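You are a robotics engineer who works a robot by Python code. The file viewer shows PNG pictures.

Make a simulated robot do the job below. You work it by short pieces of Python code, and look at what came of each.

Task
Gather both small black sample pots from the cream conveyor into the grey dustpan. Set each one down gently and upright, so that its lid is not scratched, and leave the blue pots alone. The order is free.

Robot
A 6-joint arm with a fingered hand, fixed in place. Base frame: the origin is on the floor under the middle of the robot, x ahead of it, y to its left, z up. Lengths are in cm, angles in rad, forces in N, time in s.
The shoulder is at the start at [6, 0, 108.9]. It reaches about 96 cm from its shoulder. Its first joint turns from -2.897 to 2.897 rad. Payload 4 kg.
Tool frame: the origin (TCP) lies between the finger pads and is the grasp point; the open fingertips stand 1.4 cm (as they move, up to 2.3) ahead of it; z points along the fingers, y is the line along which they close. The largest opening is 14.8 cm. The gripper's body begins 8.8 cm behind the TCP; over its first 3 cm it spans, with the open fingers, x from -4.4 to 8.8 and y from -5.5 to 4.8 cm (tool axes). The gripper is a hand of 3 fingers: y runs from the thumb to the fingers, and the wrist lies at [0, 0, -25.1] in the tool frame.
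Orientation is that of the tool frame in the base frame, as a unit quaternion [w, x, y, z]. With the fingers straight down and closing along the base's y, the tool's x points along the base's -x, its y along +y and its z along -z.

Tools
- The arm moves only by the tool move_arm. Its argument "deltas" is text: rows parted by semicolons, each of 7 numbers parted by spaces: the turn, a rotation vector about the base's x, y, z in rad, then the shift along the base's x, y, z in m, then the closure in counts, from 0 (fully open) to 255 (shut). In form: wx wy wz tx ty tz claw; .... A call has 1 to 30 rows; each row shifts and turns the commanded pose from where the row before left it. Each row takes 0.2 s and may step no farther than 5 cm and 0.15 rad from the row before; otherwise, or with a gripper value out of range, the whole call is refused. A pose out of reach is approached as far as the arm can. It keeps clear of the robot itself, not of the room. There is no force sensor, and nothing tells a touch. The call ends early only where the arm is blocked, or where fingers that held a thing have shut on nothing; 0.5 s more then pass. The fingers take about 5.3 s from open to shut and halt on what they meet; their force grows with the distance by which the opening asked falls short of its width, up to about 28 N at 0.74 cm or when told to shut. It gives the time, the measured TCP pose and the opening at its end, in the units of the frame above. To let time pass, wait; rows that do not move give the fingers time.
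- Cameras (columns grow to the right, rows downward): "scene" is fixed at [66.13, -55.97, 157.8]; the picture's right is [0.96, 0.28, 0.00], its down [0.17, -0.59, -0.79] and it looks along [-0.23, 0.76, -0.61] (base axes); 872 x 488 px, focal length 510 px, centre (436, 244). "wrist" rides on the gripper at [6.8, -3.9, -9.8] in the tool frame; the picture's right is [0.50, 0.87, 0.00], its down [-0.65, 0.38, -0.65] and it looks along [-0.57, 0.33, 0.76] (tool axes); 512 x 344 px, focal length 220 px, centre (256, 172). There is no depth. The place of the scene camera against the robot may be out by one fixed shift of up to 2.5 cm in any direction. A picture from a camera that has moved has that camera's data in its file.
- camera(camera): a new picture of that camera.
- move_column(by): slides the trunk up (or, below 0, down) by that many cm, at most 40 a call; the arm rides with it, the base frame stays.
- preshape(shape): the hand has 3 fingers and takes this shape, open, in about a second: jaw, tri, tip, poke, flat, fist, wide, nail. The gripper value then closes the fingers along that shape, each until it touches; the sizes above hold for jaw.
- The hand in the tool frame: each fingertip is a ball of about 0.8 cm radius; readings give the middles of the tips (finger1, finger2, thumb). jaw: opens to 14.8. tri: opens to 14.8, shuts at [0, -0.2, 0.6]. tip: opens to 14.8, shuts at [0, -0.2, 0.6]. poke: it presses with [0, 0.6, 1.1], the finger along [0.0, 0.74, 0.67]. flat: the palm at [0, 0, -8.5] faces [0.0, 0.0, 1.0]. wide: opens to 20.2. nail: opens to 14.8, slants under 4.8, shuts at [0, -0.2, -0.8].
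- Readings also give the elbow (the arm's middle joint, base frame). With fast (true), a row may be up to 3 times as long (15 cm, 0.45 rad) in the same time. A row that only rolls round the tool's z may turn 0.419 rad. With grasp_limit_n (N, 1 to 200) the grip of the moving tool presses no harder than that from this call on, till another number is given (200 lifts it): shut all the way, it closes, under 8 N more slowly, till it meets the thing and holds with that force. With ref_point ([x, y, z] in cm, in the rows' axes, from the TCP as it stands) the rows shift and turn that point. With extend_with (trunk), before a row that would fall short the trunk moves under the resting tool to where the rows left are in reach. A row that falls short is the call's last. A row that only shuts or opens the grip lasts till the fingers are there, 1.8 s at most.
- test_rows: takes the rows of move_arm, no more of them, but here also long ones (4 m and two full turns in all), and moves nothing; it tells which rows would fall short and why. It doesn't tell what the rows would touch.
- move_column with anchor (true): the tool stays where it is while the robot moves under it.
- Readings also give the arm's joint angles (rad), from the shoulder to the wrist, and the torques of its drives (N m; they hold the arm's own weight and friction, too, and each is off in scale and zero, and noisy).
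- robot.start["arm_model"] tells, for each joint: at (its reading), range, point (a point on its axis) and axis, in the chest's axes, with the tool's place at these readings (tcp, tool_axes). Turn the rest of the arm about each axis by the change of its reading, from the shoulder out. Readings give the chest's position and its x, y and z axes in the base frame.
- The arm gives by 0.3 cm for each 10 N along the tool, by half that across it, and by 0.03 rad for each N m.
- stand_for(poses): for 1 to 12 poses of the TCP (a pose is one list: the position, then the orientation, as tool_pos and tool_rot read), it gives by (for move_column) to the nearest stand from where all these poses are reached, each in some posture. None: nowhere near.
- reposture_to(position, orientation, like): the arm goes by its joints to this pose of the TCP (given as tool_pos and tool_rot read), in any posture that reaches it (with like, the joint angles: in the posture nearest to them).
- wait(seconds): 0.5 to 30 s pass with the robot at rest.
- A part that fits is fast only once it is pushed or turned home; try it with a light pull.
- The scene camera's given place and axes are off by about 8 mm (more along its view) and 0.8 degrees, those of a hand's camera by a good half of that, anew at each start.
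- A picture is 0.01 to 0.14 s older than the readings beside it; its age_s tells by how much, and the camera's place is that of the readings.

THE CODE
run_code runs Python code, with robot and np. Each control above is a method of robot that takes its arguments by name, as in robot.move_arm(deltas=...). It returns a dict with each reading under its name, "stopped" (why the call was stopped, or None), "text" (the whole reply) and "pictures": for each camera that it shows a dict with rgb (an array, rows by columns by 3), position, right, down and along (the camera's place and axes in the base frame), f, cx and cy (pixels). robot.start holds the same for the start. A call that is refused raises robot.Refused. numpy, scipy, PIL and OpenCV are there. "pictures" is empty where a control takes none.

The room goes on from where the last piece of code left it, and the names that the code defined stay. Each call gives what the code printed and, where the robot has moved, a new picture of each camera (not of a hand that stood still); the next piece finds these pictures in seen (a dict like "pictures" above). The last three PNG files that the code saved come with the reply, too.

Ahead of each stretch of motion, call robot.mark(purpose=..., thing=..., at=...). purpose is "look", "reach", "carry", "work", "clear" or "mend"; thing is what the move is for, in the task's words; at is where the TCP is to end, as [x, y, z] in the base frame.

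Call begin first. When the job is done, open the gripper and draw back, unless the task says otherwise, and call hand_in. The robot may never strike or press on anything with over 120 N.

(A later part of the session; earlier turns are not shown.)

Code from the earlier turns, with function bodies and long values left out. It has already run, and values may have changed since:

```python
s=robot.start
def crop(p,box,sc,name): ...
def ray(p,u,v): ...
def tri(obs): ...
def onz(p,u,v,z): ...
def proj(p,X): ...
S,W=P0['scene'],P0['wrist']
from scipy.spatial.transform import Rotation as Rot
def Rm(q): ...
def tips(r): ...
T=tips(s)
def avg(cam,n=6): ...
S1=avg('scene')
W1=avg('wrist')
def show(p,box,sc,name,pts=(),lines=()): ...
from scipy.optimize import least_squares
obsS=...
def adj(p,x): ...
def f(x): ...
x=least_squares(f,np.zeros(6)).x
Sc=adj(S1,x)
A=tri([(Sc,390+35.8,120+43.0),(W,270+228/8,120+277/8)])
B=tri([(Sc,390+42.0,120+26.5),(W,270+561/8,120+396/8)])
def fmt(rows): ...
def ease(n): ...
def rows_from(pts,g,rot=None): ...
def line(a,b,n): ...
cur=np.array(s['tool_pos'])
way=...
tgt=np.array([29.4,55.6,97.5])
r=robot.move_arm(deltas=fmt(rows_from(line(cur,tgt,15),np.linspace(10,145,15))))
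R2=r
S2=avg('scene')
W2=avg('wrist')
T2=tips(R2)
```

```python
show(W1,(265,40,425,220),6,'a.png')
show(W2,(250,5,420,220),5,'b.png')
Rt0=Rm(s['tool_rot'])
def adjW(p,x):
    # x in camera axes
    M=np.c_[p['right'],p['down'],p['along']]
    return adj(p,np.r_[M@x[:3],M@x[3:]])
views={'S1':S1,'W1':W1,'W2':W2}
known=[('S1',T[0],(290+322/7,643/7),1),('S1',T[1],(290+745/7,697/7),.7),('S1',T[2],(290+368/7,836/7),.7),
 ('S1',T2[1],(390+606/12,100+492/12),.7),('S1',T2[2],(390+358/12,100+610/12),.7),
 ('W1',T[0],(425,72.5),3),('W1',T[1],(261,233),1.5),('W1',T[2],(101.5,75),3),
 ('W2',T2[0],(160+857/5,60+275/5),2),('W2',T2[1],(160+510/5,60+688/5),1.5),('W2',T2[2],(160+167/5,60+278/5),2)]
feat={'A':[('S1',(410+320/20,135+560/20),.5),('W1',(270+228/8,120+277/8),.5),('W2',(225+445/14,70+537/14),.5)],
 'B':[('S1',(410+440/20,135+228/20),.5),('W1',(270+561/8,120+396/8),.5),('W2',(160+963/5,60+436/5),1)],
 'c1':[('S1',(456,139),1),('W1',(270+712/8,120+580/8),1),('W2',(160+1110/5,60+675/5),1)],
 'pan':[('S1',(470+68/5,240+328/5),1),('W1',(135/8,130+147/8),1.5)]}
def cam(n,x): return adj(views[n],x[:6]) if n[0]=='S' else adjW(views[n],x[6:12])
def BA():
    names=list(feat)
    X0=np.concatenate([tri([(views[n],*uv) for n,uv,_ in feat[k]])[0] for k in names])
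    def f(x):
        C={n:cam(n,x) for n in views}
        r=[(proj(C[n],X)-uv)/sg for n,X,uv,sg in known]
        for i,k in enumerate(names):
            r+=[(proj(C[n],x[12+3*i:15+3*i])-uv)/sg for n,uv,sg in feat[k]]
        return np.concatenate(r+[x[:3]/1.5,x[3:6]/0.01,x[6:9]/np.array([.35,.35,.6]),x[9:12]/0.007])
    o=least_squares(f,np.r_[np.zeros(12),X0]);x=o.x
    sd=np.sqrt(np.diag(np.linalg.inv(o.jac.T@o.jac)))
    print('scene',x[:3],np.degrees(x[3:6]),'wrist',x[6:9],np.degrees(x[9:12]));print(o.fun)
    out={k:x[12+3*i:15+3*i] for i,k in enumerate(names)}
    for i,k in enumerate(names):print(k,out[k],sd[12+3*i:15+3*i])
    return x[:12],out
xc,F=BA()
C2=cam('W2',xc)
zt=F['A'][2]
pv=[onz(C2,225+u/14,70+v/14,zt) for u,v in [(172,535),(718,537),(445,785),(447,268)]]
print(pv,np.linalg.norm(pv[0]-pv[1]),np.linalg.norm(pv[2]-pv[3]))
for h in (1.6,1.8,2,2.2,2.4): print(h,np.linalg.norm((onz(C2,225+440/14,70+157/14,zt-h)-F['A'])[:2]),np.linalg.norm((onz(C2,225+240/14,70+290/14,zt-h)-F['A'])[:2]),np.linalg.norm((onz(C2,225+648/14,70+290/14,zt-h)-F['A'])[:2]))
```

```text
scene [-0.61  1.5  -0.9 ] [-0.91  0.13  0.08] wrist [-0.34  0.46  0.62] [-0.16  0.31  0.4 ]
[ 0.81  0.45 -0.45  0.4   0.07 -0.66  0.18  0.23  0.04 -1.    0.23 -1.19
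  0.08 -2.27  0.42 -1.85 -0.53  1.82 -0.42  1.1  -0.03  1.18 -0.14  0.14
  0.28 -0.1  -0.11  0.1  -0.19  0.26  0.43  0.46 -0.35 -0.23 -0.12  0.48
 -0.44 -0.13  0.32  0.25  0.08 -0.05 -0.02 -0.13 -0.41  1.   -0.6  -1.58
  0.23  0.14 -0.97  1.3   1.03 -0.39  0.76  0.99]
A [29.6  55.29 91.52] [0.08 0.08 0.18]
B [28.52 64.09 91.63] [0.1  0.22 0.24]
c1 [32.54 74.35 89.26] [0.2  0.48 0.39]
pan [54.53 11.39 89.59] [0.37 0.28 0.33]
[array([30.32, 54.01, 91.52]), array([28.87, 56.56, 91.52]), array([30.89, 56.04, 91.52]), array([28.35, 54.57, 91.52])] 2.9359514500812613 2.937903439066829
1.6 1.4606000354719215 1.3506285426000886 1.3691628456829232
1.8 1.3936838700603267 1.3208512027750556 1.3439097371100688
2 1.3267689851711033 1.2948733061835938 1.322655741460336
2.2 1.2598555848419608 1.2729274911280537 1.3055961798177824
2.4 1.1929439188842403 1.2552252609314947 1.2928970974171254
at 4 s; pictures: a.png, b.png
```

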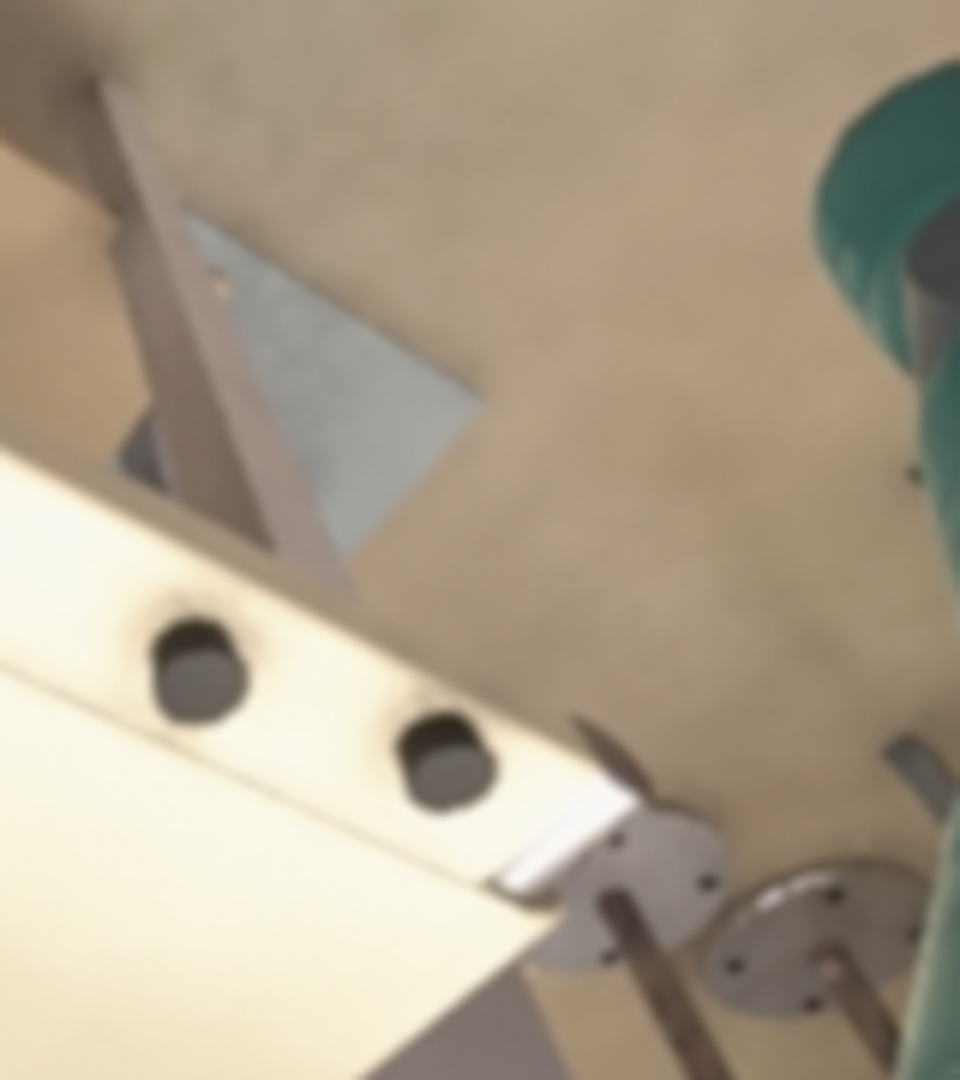

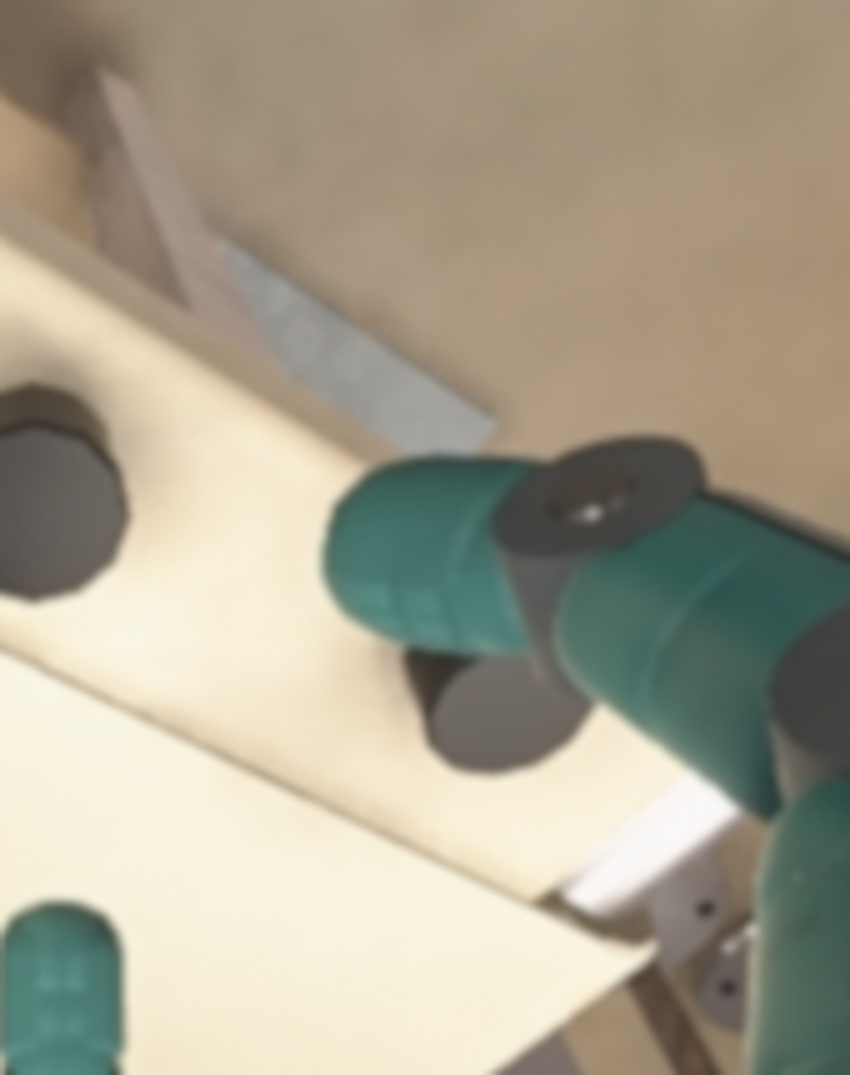

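```python
def tcp_from_cam(p,r): return p['position']-Rm(r['tool_rot'])@np.array([6.8,-3.9,-9.8])
print(tcp_from_cam(W1,s),s['tool_pos'],tcp_from_cam(W2,R2),R2['tool_pos'])
cur=(tcp_from_cam(W2,R2)*2+np.array(R2['tool_pos']))/3
tgt=np.array([29.6,55.3,91.25])
r=robot.move_arm(deltas=fmt(rows_from(line(cur,tgt,8),np.linspace(148,172,8))))
print(r['text'])
R3=r;S3=avg('scene');W3=avg('wrist');T3=tips(R3)
print(tcp_from_cam(W3,R3))
show(adjW(W3,xc[6:]),(170,80,350,230),6,'a.png',list(T3)+[F['A']])
show(adj(S3,xc[:6]),(390,115,470,195),12,'c.png',T3)
```

```text
[ 19.48  40.92 112.89] [19.37, 41.01, 112.93] [29.39 55.33 97.5 ] [29.42, 55.45, 97.71]
t: 6.5
tool_pos: [29.81, 55.41, 91.32]
tool_rot: [-0.001, 0.0, 1.0, -0.001]
gripper_width: 4.78
shape: jaw
fingertips: [[2.82, 1.61, 0.61], [-2.72, 1.57, 0.6], [0.03, -3.18, 0.56]]
joint angles: [-1.164, 0.869, 0.0, 1.312, -0.305, 1.126, -0.712]
joint torques: [-0.39, -21.36, 0.35, -6.21, 0.03, -0.01, 0.0]
elbow: [18.75, 29.87, 131.35]
joints allow a turn about the tool's z of: [3.665, -2.269]
trunk travel left (down, up): [-52.0, 7.0]
chest position: [-0.04, 0.12, 108.83]
chest axes: [[1.0, 0.0, 0.0], [0.0, 1.0, -0.0016], [0.0, 0.0016, 1.0]]
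[29.75 55.21 91.3 ]
at 6 s; pictures: scene, wrist, a.png, c.png
```

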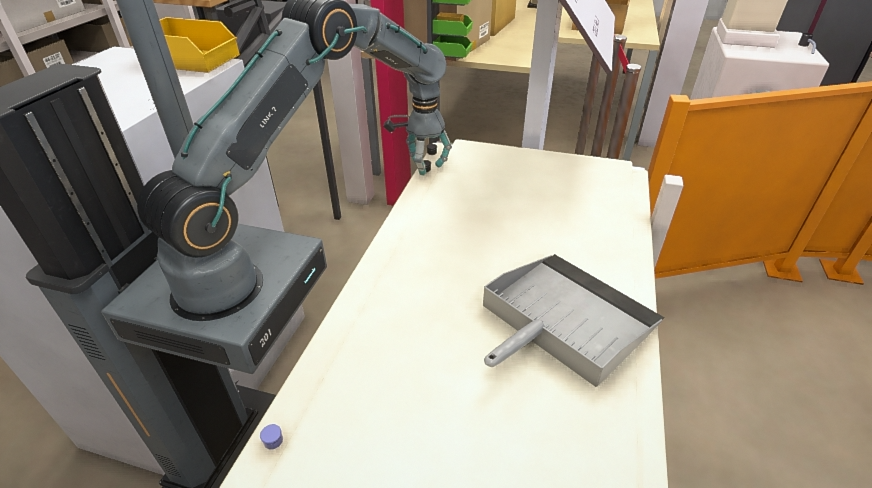

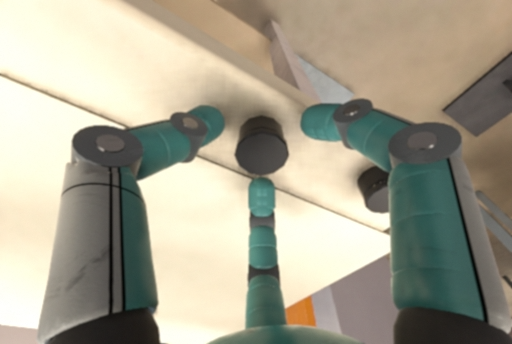

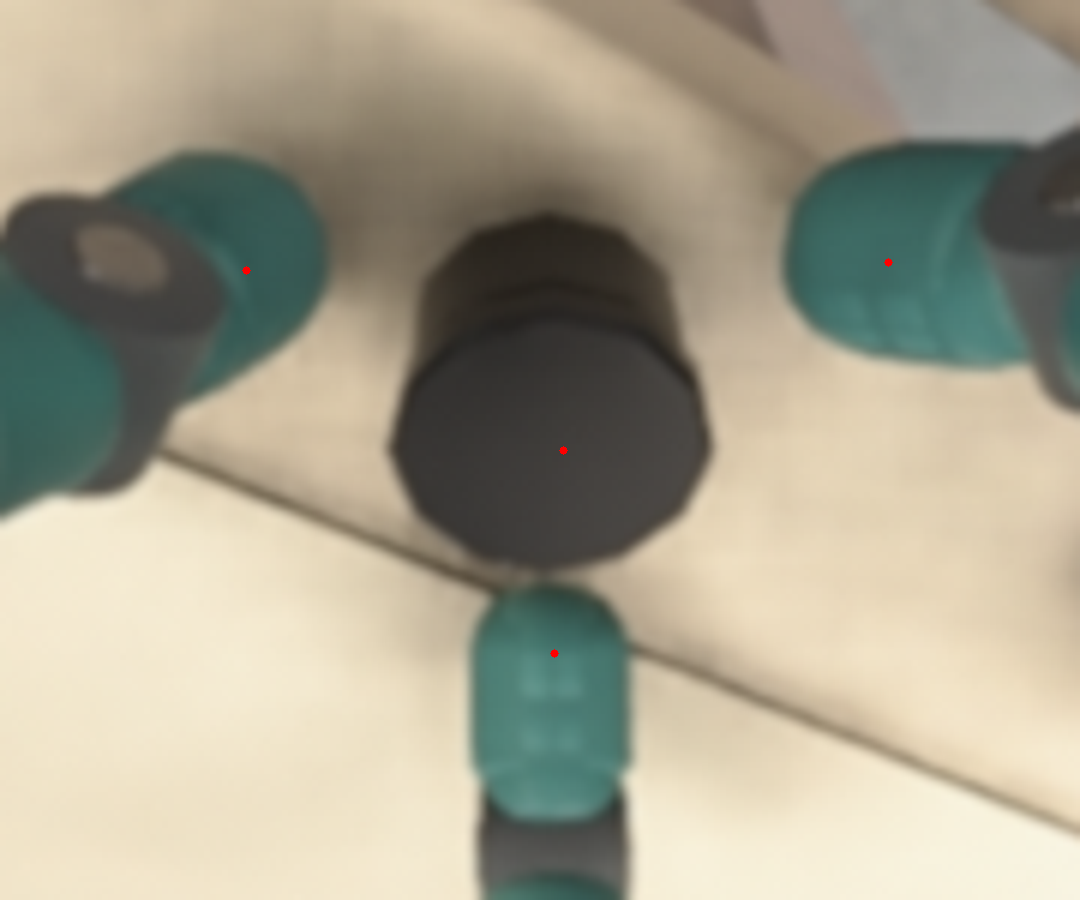

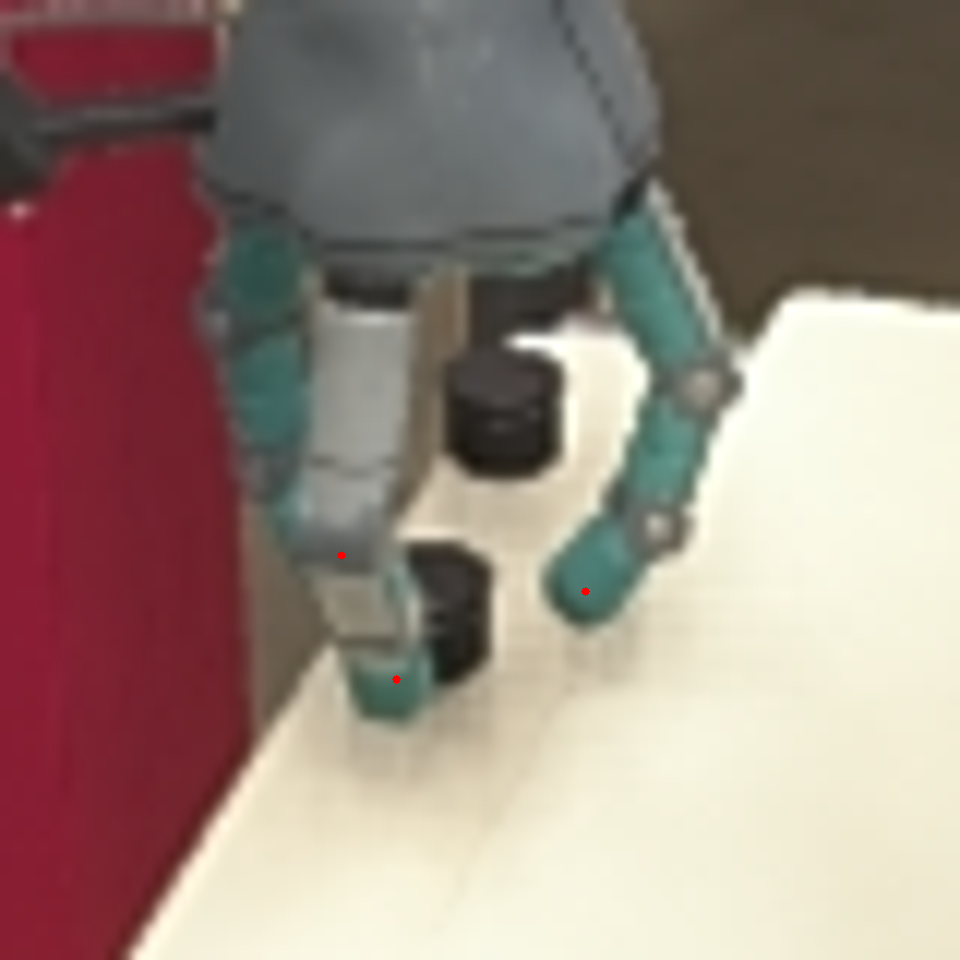

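```python
views['W3']=W3
known+=[('W3',T3[0],(170+885/6,80+250/6),2),('W3',T3[1],(170+551/6,80+660/6),1.5),('W3',T3[2],(170+228/6,80+255/6),2),
('S1',T3[1],(390+587/12,115+585/12),.7),('S1',T3[2],(390+391/12,115+680/12),.7)]
feat['A'].append(('W3',(170+551/6,80+446/6),.5))
xc,F=BA()
C3=cam('W3',xc);zt=F['A'][2]
pv=[onz(C3,170+u/6,80+v/6,zt) for u,v in [(388,446),(714,446)]];print(np.linalg.norm(pv[0]-pv[1]))
cc=(pv[0]+pv[1])/2
for h in (1.6,1.8,2,2.2,2.4): print(h,[round(np.linalg.norm((onz(C3,170+u/6,80+v/6,zt-h)-cc)[:2]),2) for u,v in [(548,210),(427,280),(668,280)]])
r=robot.move_arm(deltas='0 0 0 0 0 0 255',grasp_limit_n=8)
print(r['text'])
R4=r;W4=avg('wrist');T4=tips(R4);print(tcp_from_cam(W4,R4))
show(adjW(W4,xc[6:]),(170,80,350,230),6,'a.png',list(T4)+[F['A']])
```

```text
scene [-0.54  1.51 -0.65] [-1.    0.06  0.13] wrist [-0.26  0.48  0.64] [-0.13  0.13  0.22]
[ 0.83  0.35 -0.52  0.37  0.03 -0.66  0.05  0.05 -0.08 -1.19  0.25 -1.31
 -0.2  -2.33  0.18 -2.15 -0.74  1.68 -0.75  0.98 -0.39  0.87  0.04  0.87
  0.04 -0.86  1.17  0.98 -0.43  0.44  0.47 -0.37  0.11  0.45  0.3  -0.05
 -1.44 -0.2   0.98  0.21 -0.2   0.27  0.84  0.65 -0.72 -0.39 -0.2   0.49
 -0.21 -0.    0.18  0.2   0.13 -0.08 -0.03 -0.21 -0.36  1.01 -0.44 -1.75
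  0.1   0.22 -0.76  1.37  1.07 -0.33  0.33  0.54]
A [29.67 55.27 91.44] [0.07 0.06 0.12]
B [28.54 64.08 91.57] [0.1  0.2  0.21]
c1 [32.54 74.31 89.2 ] [0.19 0.46 0.37]
pan [54.64 11.31 89.71] [0.35 0.26 0.31]
2.908312308155742
1.6 [np.float64(1.48), np.float64(1.38), np.float64(1.36)]
1.8 [np.float64(1.38), np.float64(1.34), np.float64(1.33)]
2 [np.float64(1.28), np.float64(1.3), np.float64(1.3)]
2.2 [np.float64(1.18), np.float64(1.27), np.float64(1.28)]
2.4 [np.float64(1.09), np.float64(1.25), np.float64(1.27)]
t: 8.1
tool_pos: [29.81, 55.41, 91.32]
tool_rot: [-0.001, 0.0, 1.0, -0.001]
gripper_width: 2.35
shape: jaw
fingertips: [[1.74, 1.11, 0.46], [-1.84, 0.95, 0.47], [-0.03, -1.59, 0.49]]
joint angles: [-1.164, 0.869, 0.0, 1.312, -0.307, 1.126, -0.712]
joint torques: [-0.41, -21.8, 0.41, -6.69, -0.05, 0.06, 0.03]
elbow: [18.75, 29.87, 131.35]
joints allow a turn about the tool's z of: [3.665, -2.269]
trunk travel left (down, up): [-52.0, 7.0]
chest position: [-0.04, 0.12, 108.83]
chest axes: [[1.0, 0.0, 0.0], [0.0, 1.0, -0.0016], [0.0, 0.0016, 1.0]]
[29.75 55.21 91.3 ]
at 8 s; pictures: scene, wrist, a.png
```

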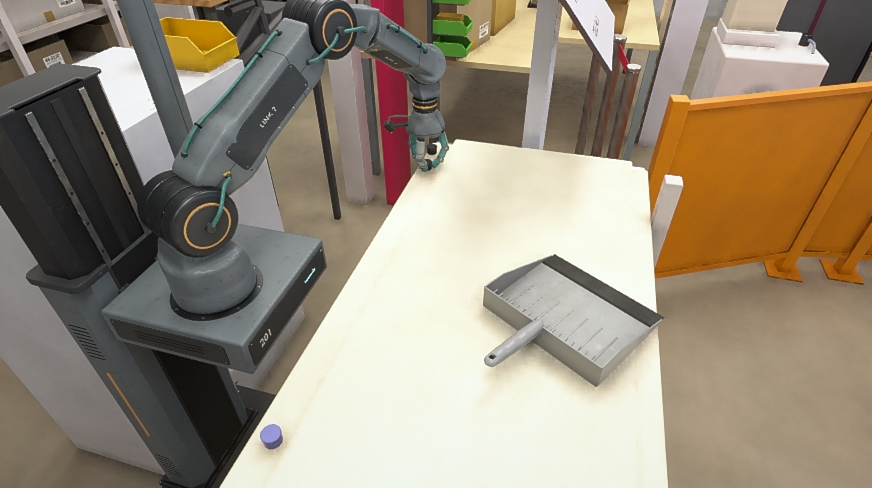

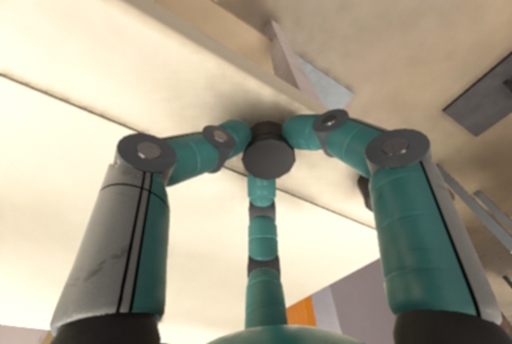

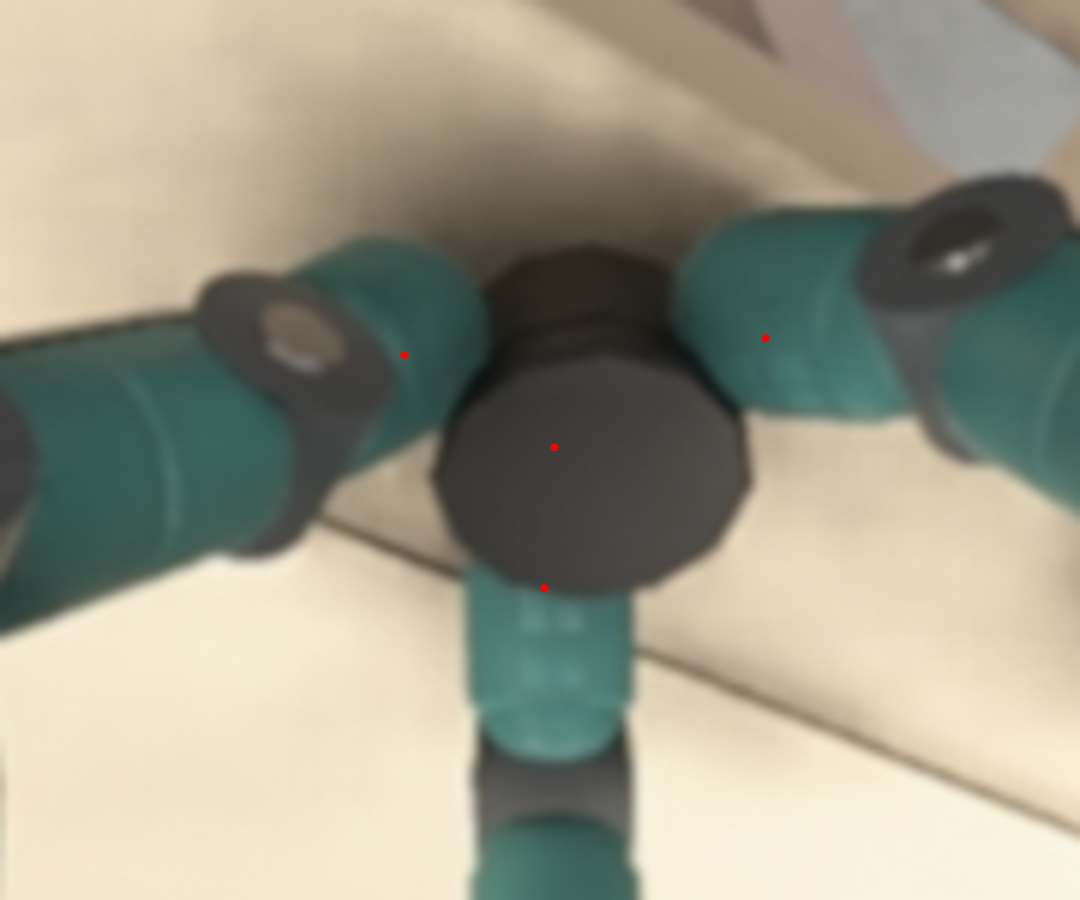

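```python
CS=cam('S1',xc);zt=89.47
pp=lambda u,v,z:onz(CS,470+u/5,240+v/5,z)
bl,br,fr,fl=[pp(u,v,zt) for u,v in [(68,328),(632,735),(975,388),(424,70)]]
print(bl,br,fr,fl)
il,ir=pp(360,112,zt+.3),pp(898,438,zt+.3);print('lip inner',il,ir)
for z in (93,94,95,96):print(z,pp(75,232,z),pp(660,640,z),pp(345,405,z))
mb=(bl+br)/2;ew=(br-bl)/np.linalg.norm(br-bl);ef=np.array([-ew[1],ew[0],0])
print(mb,ew,ef,np.linalg.norm(br-bl),[( (q-mb)@ew,(q-mb)@ef) for q in (il,ir,fl,fr,pp(520,350,zt+.3),pp(590,395,zt+.3),pp(452,310,zt+.3),pp(665,440,zt+.3),pp(740,488,zt+.3))])
P1=mb+ef*10.5+ew*3.5;P2=mb+ef*10.5-ew*4.5
print(P1,P2)
show(CS,(470,240,680,400),5,'c.png',[P1,P2])
cur=np.array(R4['tool_pos'])
way=[cur,cur+[0,0,8],P1+[0,0,10],P1+[0,0,2],P2+[0,0,10],P2+[0,0,2]]
print(robot.test_rows(deltas=fmt(rows_from(way,255)))['text'])
```

```text
[54.59 11.51 89.47] [75.41 -0.9  89.47] [86.42 17.72 89.47] [65.49 30.18 89.47]
lip inner [63.31 26.4  89.77] [83.64 14.14 89.77]
93 [54.35 12.9  93.  ] [75.55  0.11 93.  ] [64.93  7.16 93.  ]
94 [54.52 11.85 94.  ] [75.39 -0.74 94.  ] [64.94  6.2  94.  ]
95 [54.7 10.8 95. ] [75.24 -1.59 95.  ] [64.95  5.23 95.  ]
96 [54.87  9.75 96.  ] [75.08 -2.44 96.  ] [64.96  4.27 96.  ]
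[65.    5.3  89.47] [ 0.86 -0.51  0.  ] [0.51 0.86 0.  ] 24.24579759986996 [(np.float64(-12.25110010334082), np.float64(17.262440821274453)), (np.float64(11.490003082793436), np.float64(17.130692837202893)), (np.float64(-12.311047376620067), np.float64(21.616873076210958)), (np.float64(12.047258487483004), np.float64(21.63164397811956)), (np.float64(-0.00438911400732527), np.float64(10.98470193478289)), (np.float64(3.0004724965735217), np.float64(10.97322883064684)), (np.float64(-2.9187734284479316), np.float64(10.839151354658465)), (np.float64(6.013021268850187), np.float64(11.09007688583152)), (np.float64(8.989757017730183), np.float64(11.08462357910562))]
[73.38 12.53 89.47] [66.51 16.63 89.47]
every row is in reach
fingertips at the last pose, as now bent (base frame): [[64.6, 17.7, 91.0], [68.2, 17.6, 91.0], [66.4, 15.0, 91.0]]
at 8 s; pictures: scene, wrist, c.png
```

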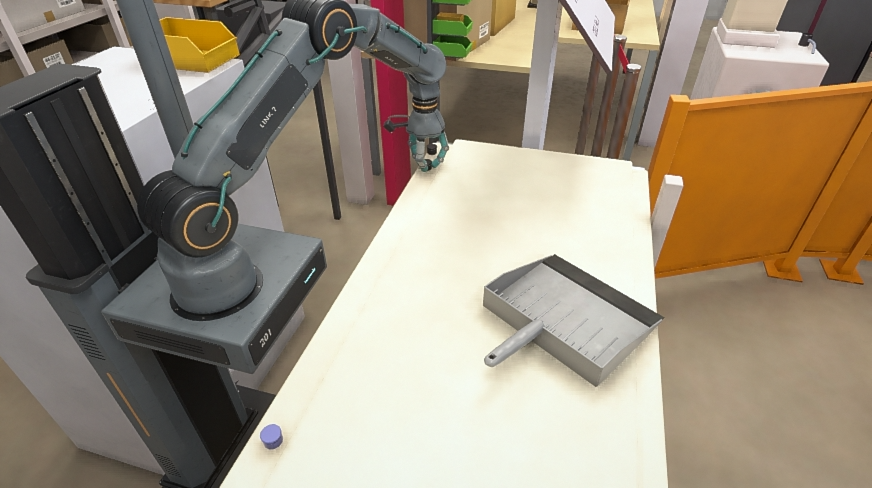

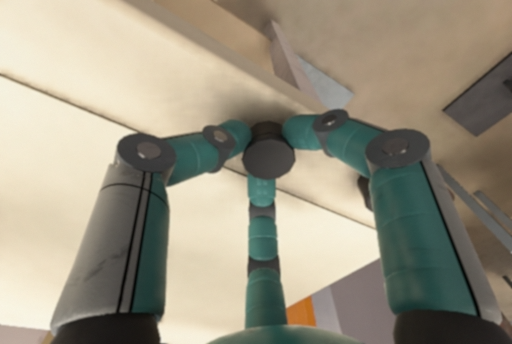

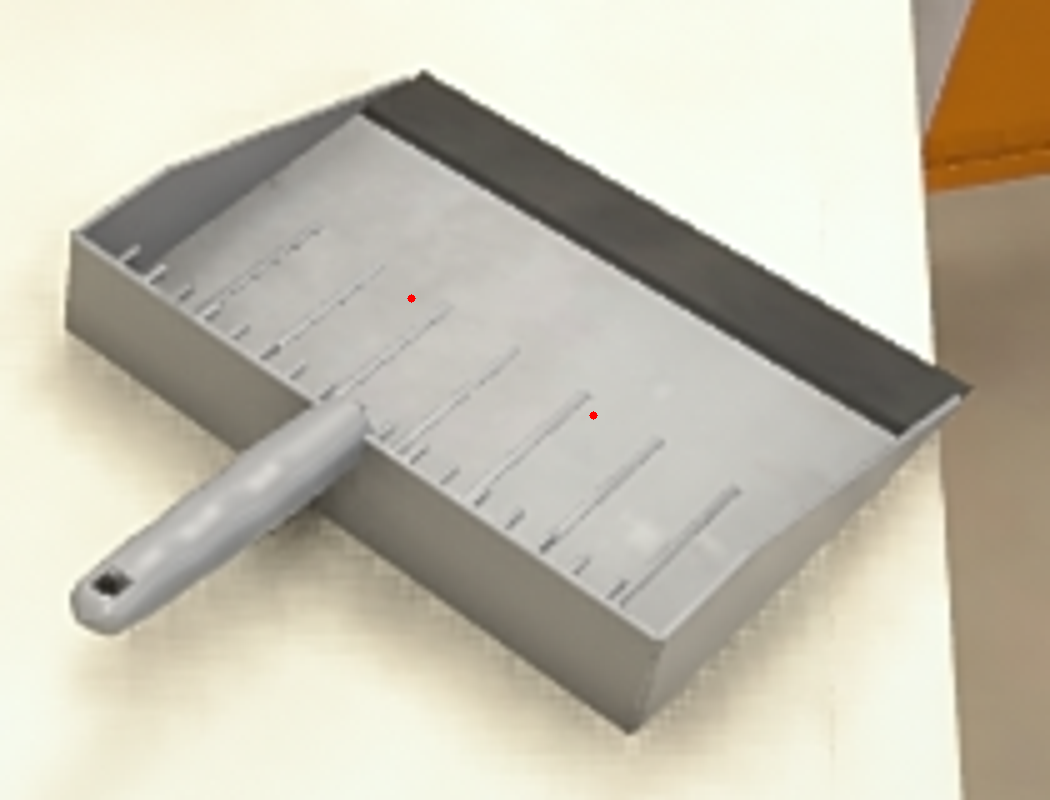

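```python
def arc(a,b,zh,n,k=7.0):
    a=np.array(a,float);b=np.array(b,float)
    u=(b-a)*[1,1,0];u/=np.linalg.norm(u)
    a1=np.r_[a[:2],zh];b1=np.r_[b[:2],zh]
    t=np.linspace(0,1,60)[:,None]
    cub=lambda p0,p1,p2,p3:(1-t)**3*p0+3*t*(1-t)**2*p1+3*t*t*(1-t)*p2+t**3*p3
    P=np.vstack([cub(a,a+(a1-a)*.8,a1+u*k*.2,a1+u*k),cub(b1-u*k,b1-u*k*.2,b+(b1-b)*.8,b)])
    L=np.r_[0,np.cumsum(np.linalg.norm(np.diff(P,axis=0),axis=1))]
    sN=ease(n)*L[-1]
    return np.c_[[np.interp(sN,L,P[:,i]) for i in range(3)]].T
P1=mb+ef*11.6+ew*1.5
offA=onz(adjW(W4,xc[6:]),170+592/6,80+478/6,91.45)-tcp_from_cam(W4,R4);print(offA,P1)
cur=tcp_from_cam(W4,R4)
tgt=np.r_[P1[:2]-offA[:2],94.0]
path=arc(cur,tgt,99,28);rows=rows_from(path,255)
print(robot.test_rows(deltas=fmt(rows))['text'])
robot.mark(purpose='carry',thing='small black sample pot',at=[float(tgt[0]),float(tgt[1]),91.6])
r=robot.move_arm(deltas=fmt(rows));print(r['text'])
R5=r;S5=avg('scene');W5=avg('wrist');T5=tips(R5);print(tcp_from_cam(W5,R5))
show(adjW(W5,xc[6:]),(170,80,350,230),6,'a.png',list(T5))
show(adjW(W5,xc[6:]),(0,0,512,344),3,'b.png',[mb+ef*11+ew*k+[0,0,.3] for k in range(-9,10,3)])
show(adj(S5,xc[:6]),(520,230,660,370),8,'c.png',T5)
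```

```text
[0.04 0.54 0.15] [72.23 14.5  89.47]
every row is in reach
fingertips at the last pose, as now bent (base frame): [[70.4, 15.2, 93.5], [74.0, 15.1, 93.5], [72.2, 12.5, 93.5]]
t: 14.9
tool_pos: [72.14, 14.16, 94.08]
tool_rot: [-0.001, 0.0, 1.0, -0.001]
gripper_width: 2.27
shape: jaw
fingertips: [[1.95, 1.06, 0.61], [-1.69, 1.04, 0.51], [0.0, -1.51, 0.46]]
joint angles: [-0.209, 1.087, 0.0, 0.75, -0.457, 1.553, -1.819]
joint torques: [-1.14, -24.76, 0.83, -6.37, 0.08, -0.06, -0.03]
elbow: [41.78, 7.64, 123.69]
joints allow a turn about the tool's z of: [4.712, -1.047]
trunk travel left (down, up): [-52.0, 7.0]
chest position: [0.0, 0.1, 108.81]
chest axes: [[1.0, 0.0, -0.001], [0.0, 1.0, -0.0007], [0.001, 0.0007, 1.0]]
[72.13 13.89 93.96]
at 15 s; pictures: scene, wrist, a.png, b.png, c.png
```

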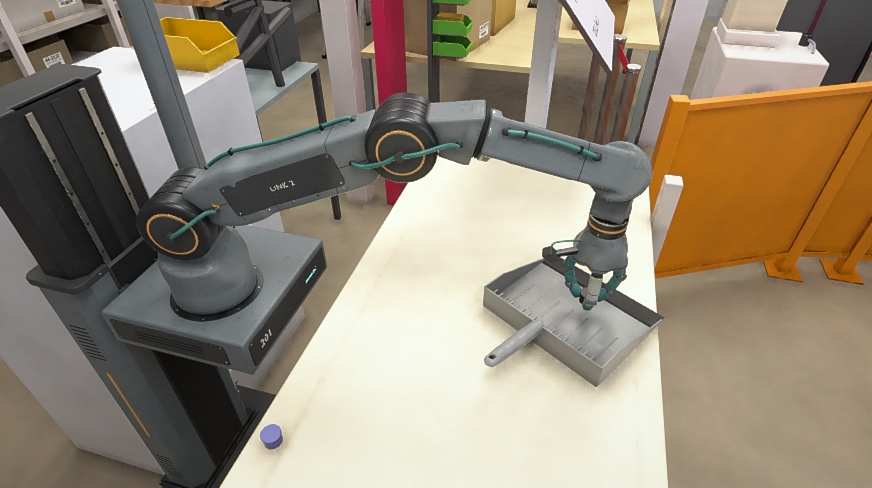

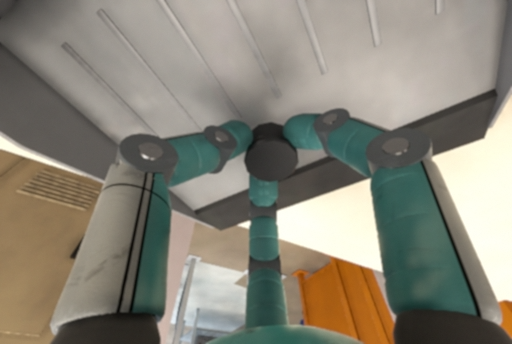

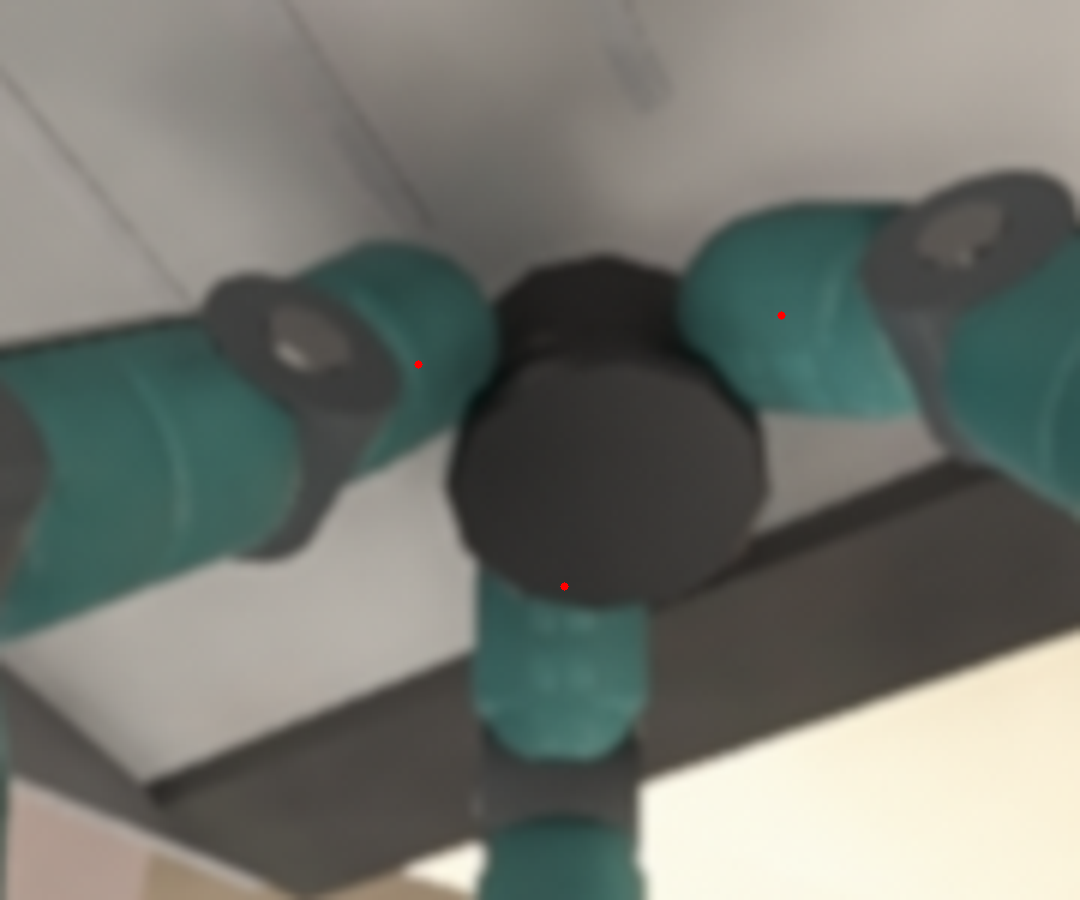

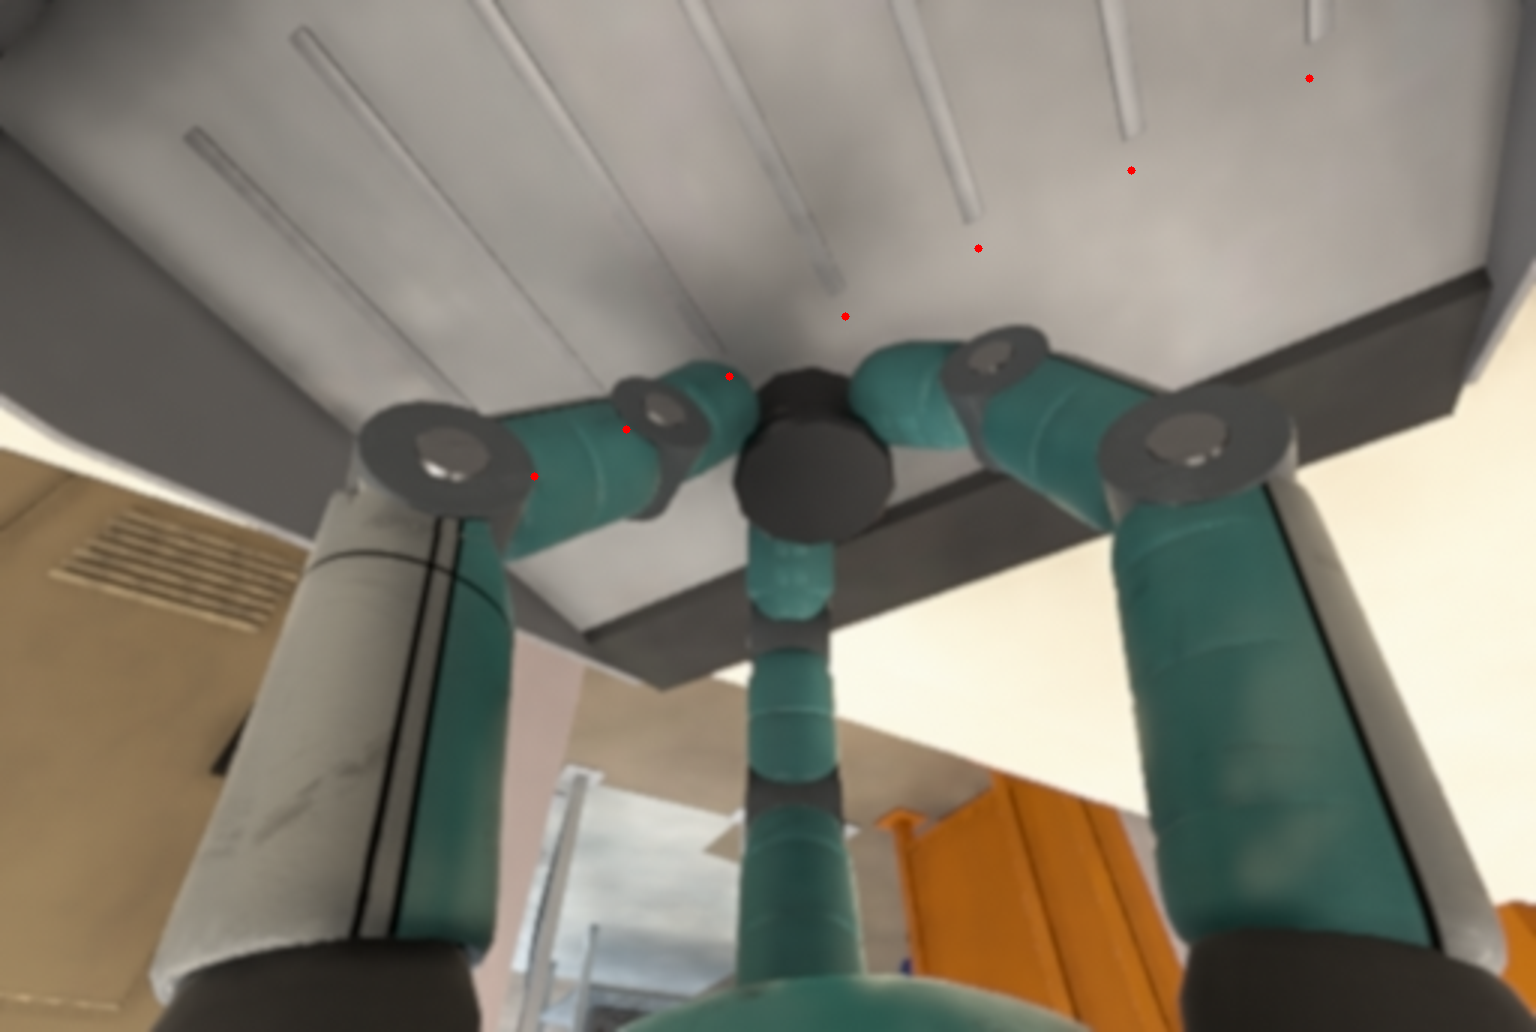

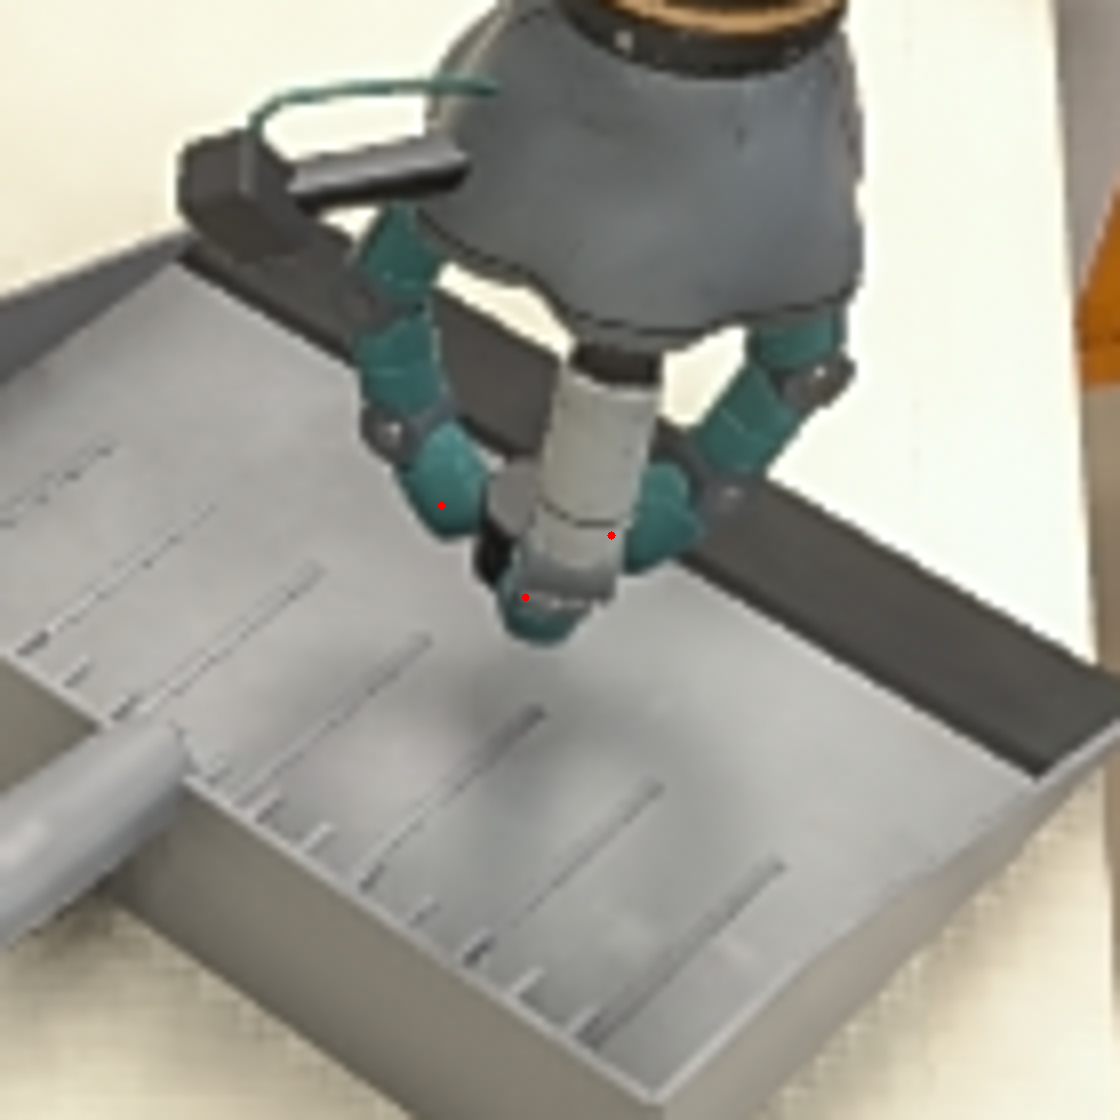

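```python
views['W5']=W5
s5=lambda u,v:(520+u/8,230+v/8)
for k,a,b in [('r-9',s5(110,447),(1318,42)),('r-6',s5(213,505),(1133,137)),('r-3',s5(319,568),(975,221)),('r0',s5(428,636),(838,292)),('il',s5(177,263),(1485,267)),('fl',(470+424/5,240+70/5),(1453,413)),('fr',(470+975/5,240+388/5),(663,690))]:
    feat[k]=[('S1',a,.6),('W5',(b[0]/3,b[1]/3),1)]
known+=[('S1',T5[0],s5(447,503),.8),('S1',T5[2],s5(537,608),.8),('S1',T5[1],s5(630,540),1.5)]
xc,F=BA()
C5=cam('W5',xc)
for Wk,Rk,uv in[(W3,R3,[(388,446),(714,446)]),(W4,R4,[(432,478),(753,478)]),(W5,R5,[(446,482),(770,487)])]:
    C=adjW(Wk,xc[6:]);t=tcp_from_cam(Wk,Rk)
    pv=[onz(C,170+u/6,80+v/6,t[2]+.15) for u,v in uv];print(np.linalg.norm(pv[0]-pv[1]),(pv[0]+pv[1])/2-t)
def enh(p,name):
    q=dict(p);q['rgb']=(255*np.clip(p['rgb']/140.,0,1)**.7).astype(np.uint8);show(q,(230,110,310,190),11,name)
enh(W4,'a.png');enh(W5,'b.png')
```

```text
scene [-0.8   1.73 -0.96] [-1.    0.26 -0.06] wrist [-0.26  0.51  0.6 ] [-0.11  0.14  0.39]
[ 0.41  0.52 -0.74  0.24 -0.28 -0.44  0.15 -0.05  0.02 -1.14 -0.12 -1.53
 -0.13 -2.6   0.26 -2.05 -0.99  1.41 -0.74  0.7  -0.4   0.81 -0.17  0.62
  0.02 -1.15  1.14  0.89 -0.22  0.47  0.68 -0.23  1.23 -0.05  0.36 -2.01
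 -0.41 -0.66  0.26  0.25  0.25 -0.19 -1.65 -0.14  1.13  0.15  0.    0.01
  0.85  0.45 -0.78 -0.41 -0.07  0.24 -0.2  -0.1   0.15  0.14  0.21 -0.14
 -0.05 -0.36 -0.05 -0.06 -0.03  0.    0.35  0.14  0.12 -0.09  0.01 -0.
  0.   -0.01 -0.48  0.15 -0.06  0.27  0.02  0.92  0.3   0.28 -0.84  0.44
 -0.04  0.63 -0.37  0.71  0.31  0.75 -0.54  1.15 -0.64 -1.75  0.45 -0.1
 -0.75  1.45  1.   -0.27  0.35  0.98]
A [29.65 55.28 91.48] [0.07 0.06 0.12]
B [28.56 64.11 91.6 ] [0.09 0.2  0.21]
c1 [32.57 74.34 89.25] [0.19 0.46 0.37]
pan [54.41 11.32 89.71] [0.19 0.2  0.22]
r-9 [62.44 19.19 89.57] [0.1  0.26 0.36]
r-6 [65.09 17.31 90.07] [0.06 0.23 0.36]
r-3 [67.62 15.72 90.26] [0.07 0.16 0.3 ]
r0 [70.14 14.21 90.23] [0.09 0.12 0.24]
il [63.17 25.23 90.39] [0.14 0.81 0.7 ]
fl [65.17 32.03 87.76] [0.11 2.17 1.62]
fr [85.96 17.22 89.59] [0.17 0.15 0.18]
2.9198905927378647 [-0.06  0.06  0.15]
2.933400515915052 [0.06 0.57 0.15]
2.9768186979259066 [0.03 0.76 0.15]
at 15 s; pictures: a.png, b.png
```

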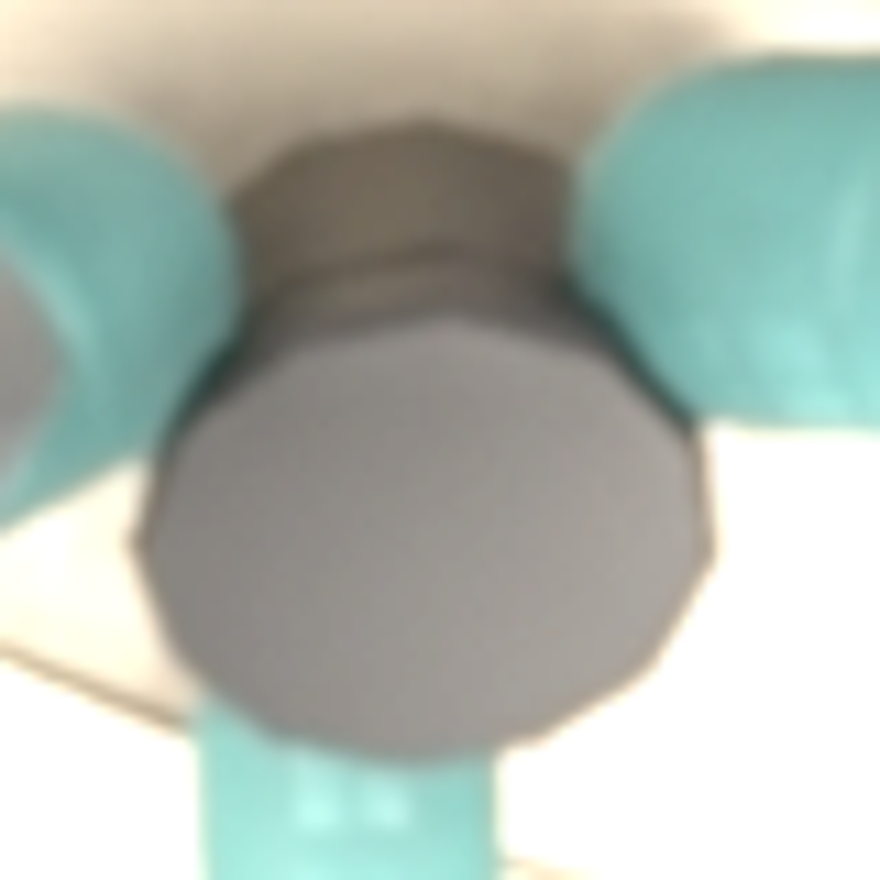

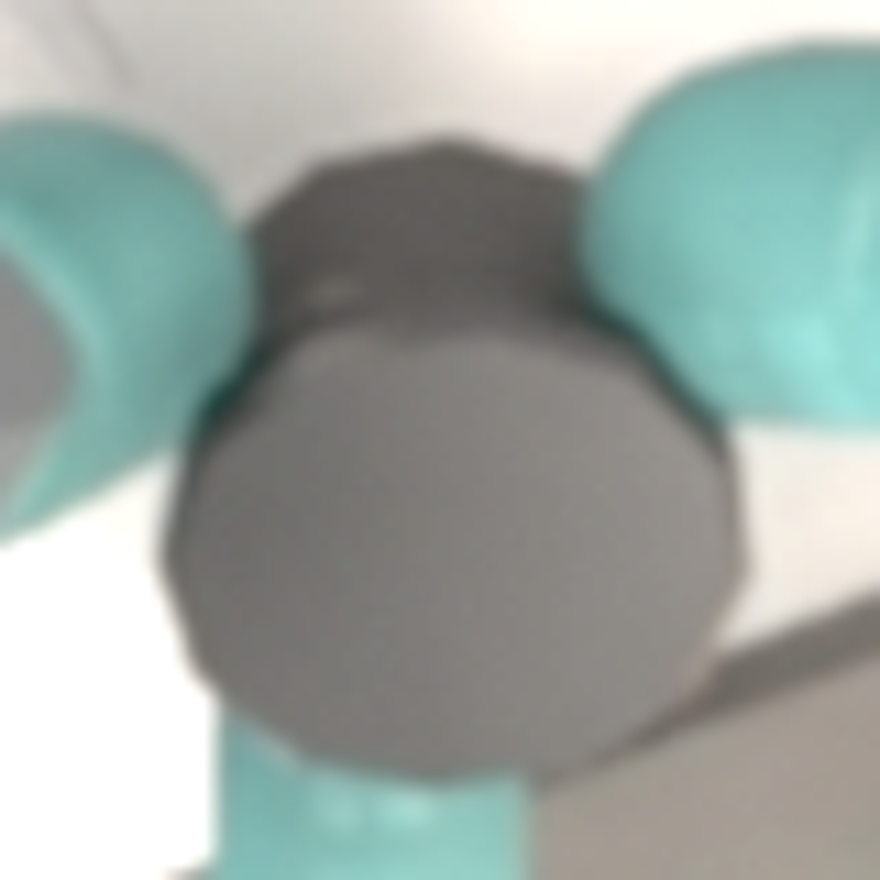

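```python
cur=tcp_from_cam(W5,R5)
tgt=np.r_[cur[:2]+[-.15,-.25],91.55]
fr_=np.array([0,.1,.3,.5,.66,.78,.87,.93,.97,1.0])
r=robot.move_arm(deltas=fmt(rows_from(cur+np.outer(fr_,tgt-cur),255)));print(r['text'])
R6=r;S6=avg('scene');W6=avg('wrist');T6=tips(R6);print(tcp_from_cam(W6,R6))
enh(W6,'a.png')
show(adjW(W6,xc[6:]),(0,0,512,344),3,'b.png',[F[k] for k in ('r-9','r-6','r-3','r0','il','fr')])
show(adj(S6,xc[:6]),(520,230,660,370),8,'c.png',T6)
```

```text
t: 16.9
tool_pos: [71.96, 13.92, 91.68]
tool_rot: [-0.001, 0.0, 1.0, -0.001]
gripper_width: 2.33
shape: jaw
fingertips: [[1.84, 1.14, 0.49], [-1.69, 1.04, 0.51], [0.0, -1.51, 0.46]]
joint angles: [-0.206, 1.096, 0.0, 0.806, -0.426, 1.47, -1.789]
joint torques: [-0.02, -23.17, 0.93, -5.59, 0.0, 0.04, 0.01]
elbow: [41.86, 7.56, 123.51]
joints allow a turn about the tool's z of: [4.712, -1.222]
trunk travel left (down, up): [-52.0, 7.0]
chest position: [-0.02, 0.1, 108.82]
chest axes: [[1.0, 0.0, -0.0009], [0.0, 1.0, -0.0007], [0.0009, 0.0007, 1.0]]
[71.94 13.73 91.67]
at 17 s; pictures: scene, wrist, a.png, b.png, c.png
```

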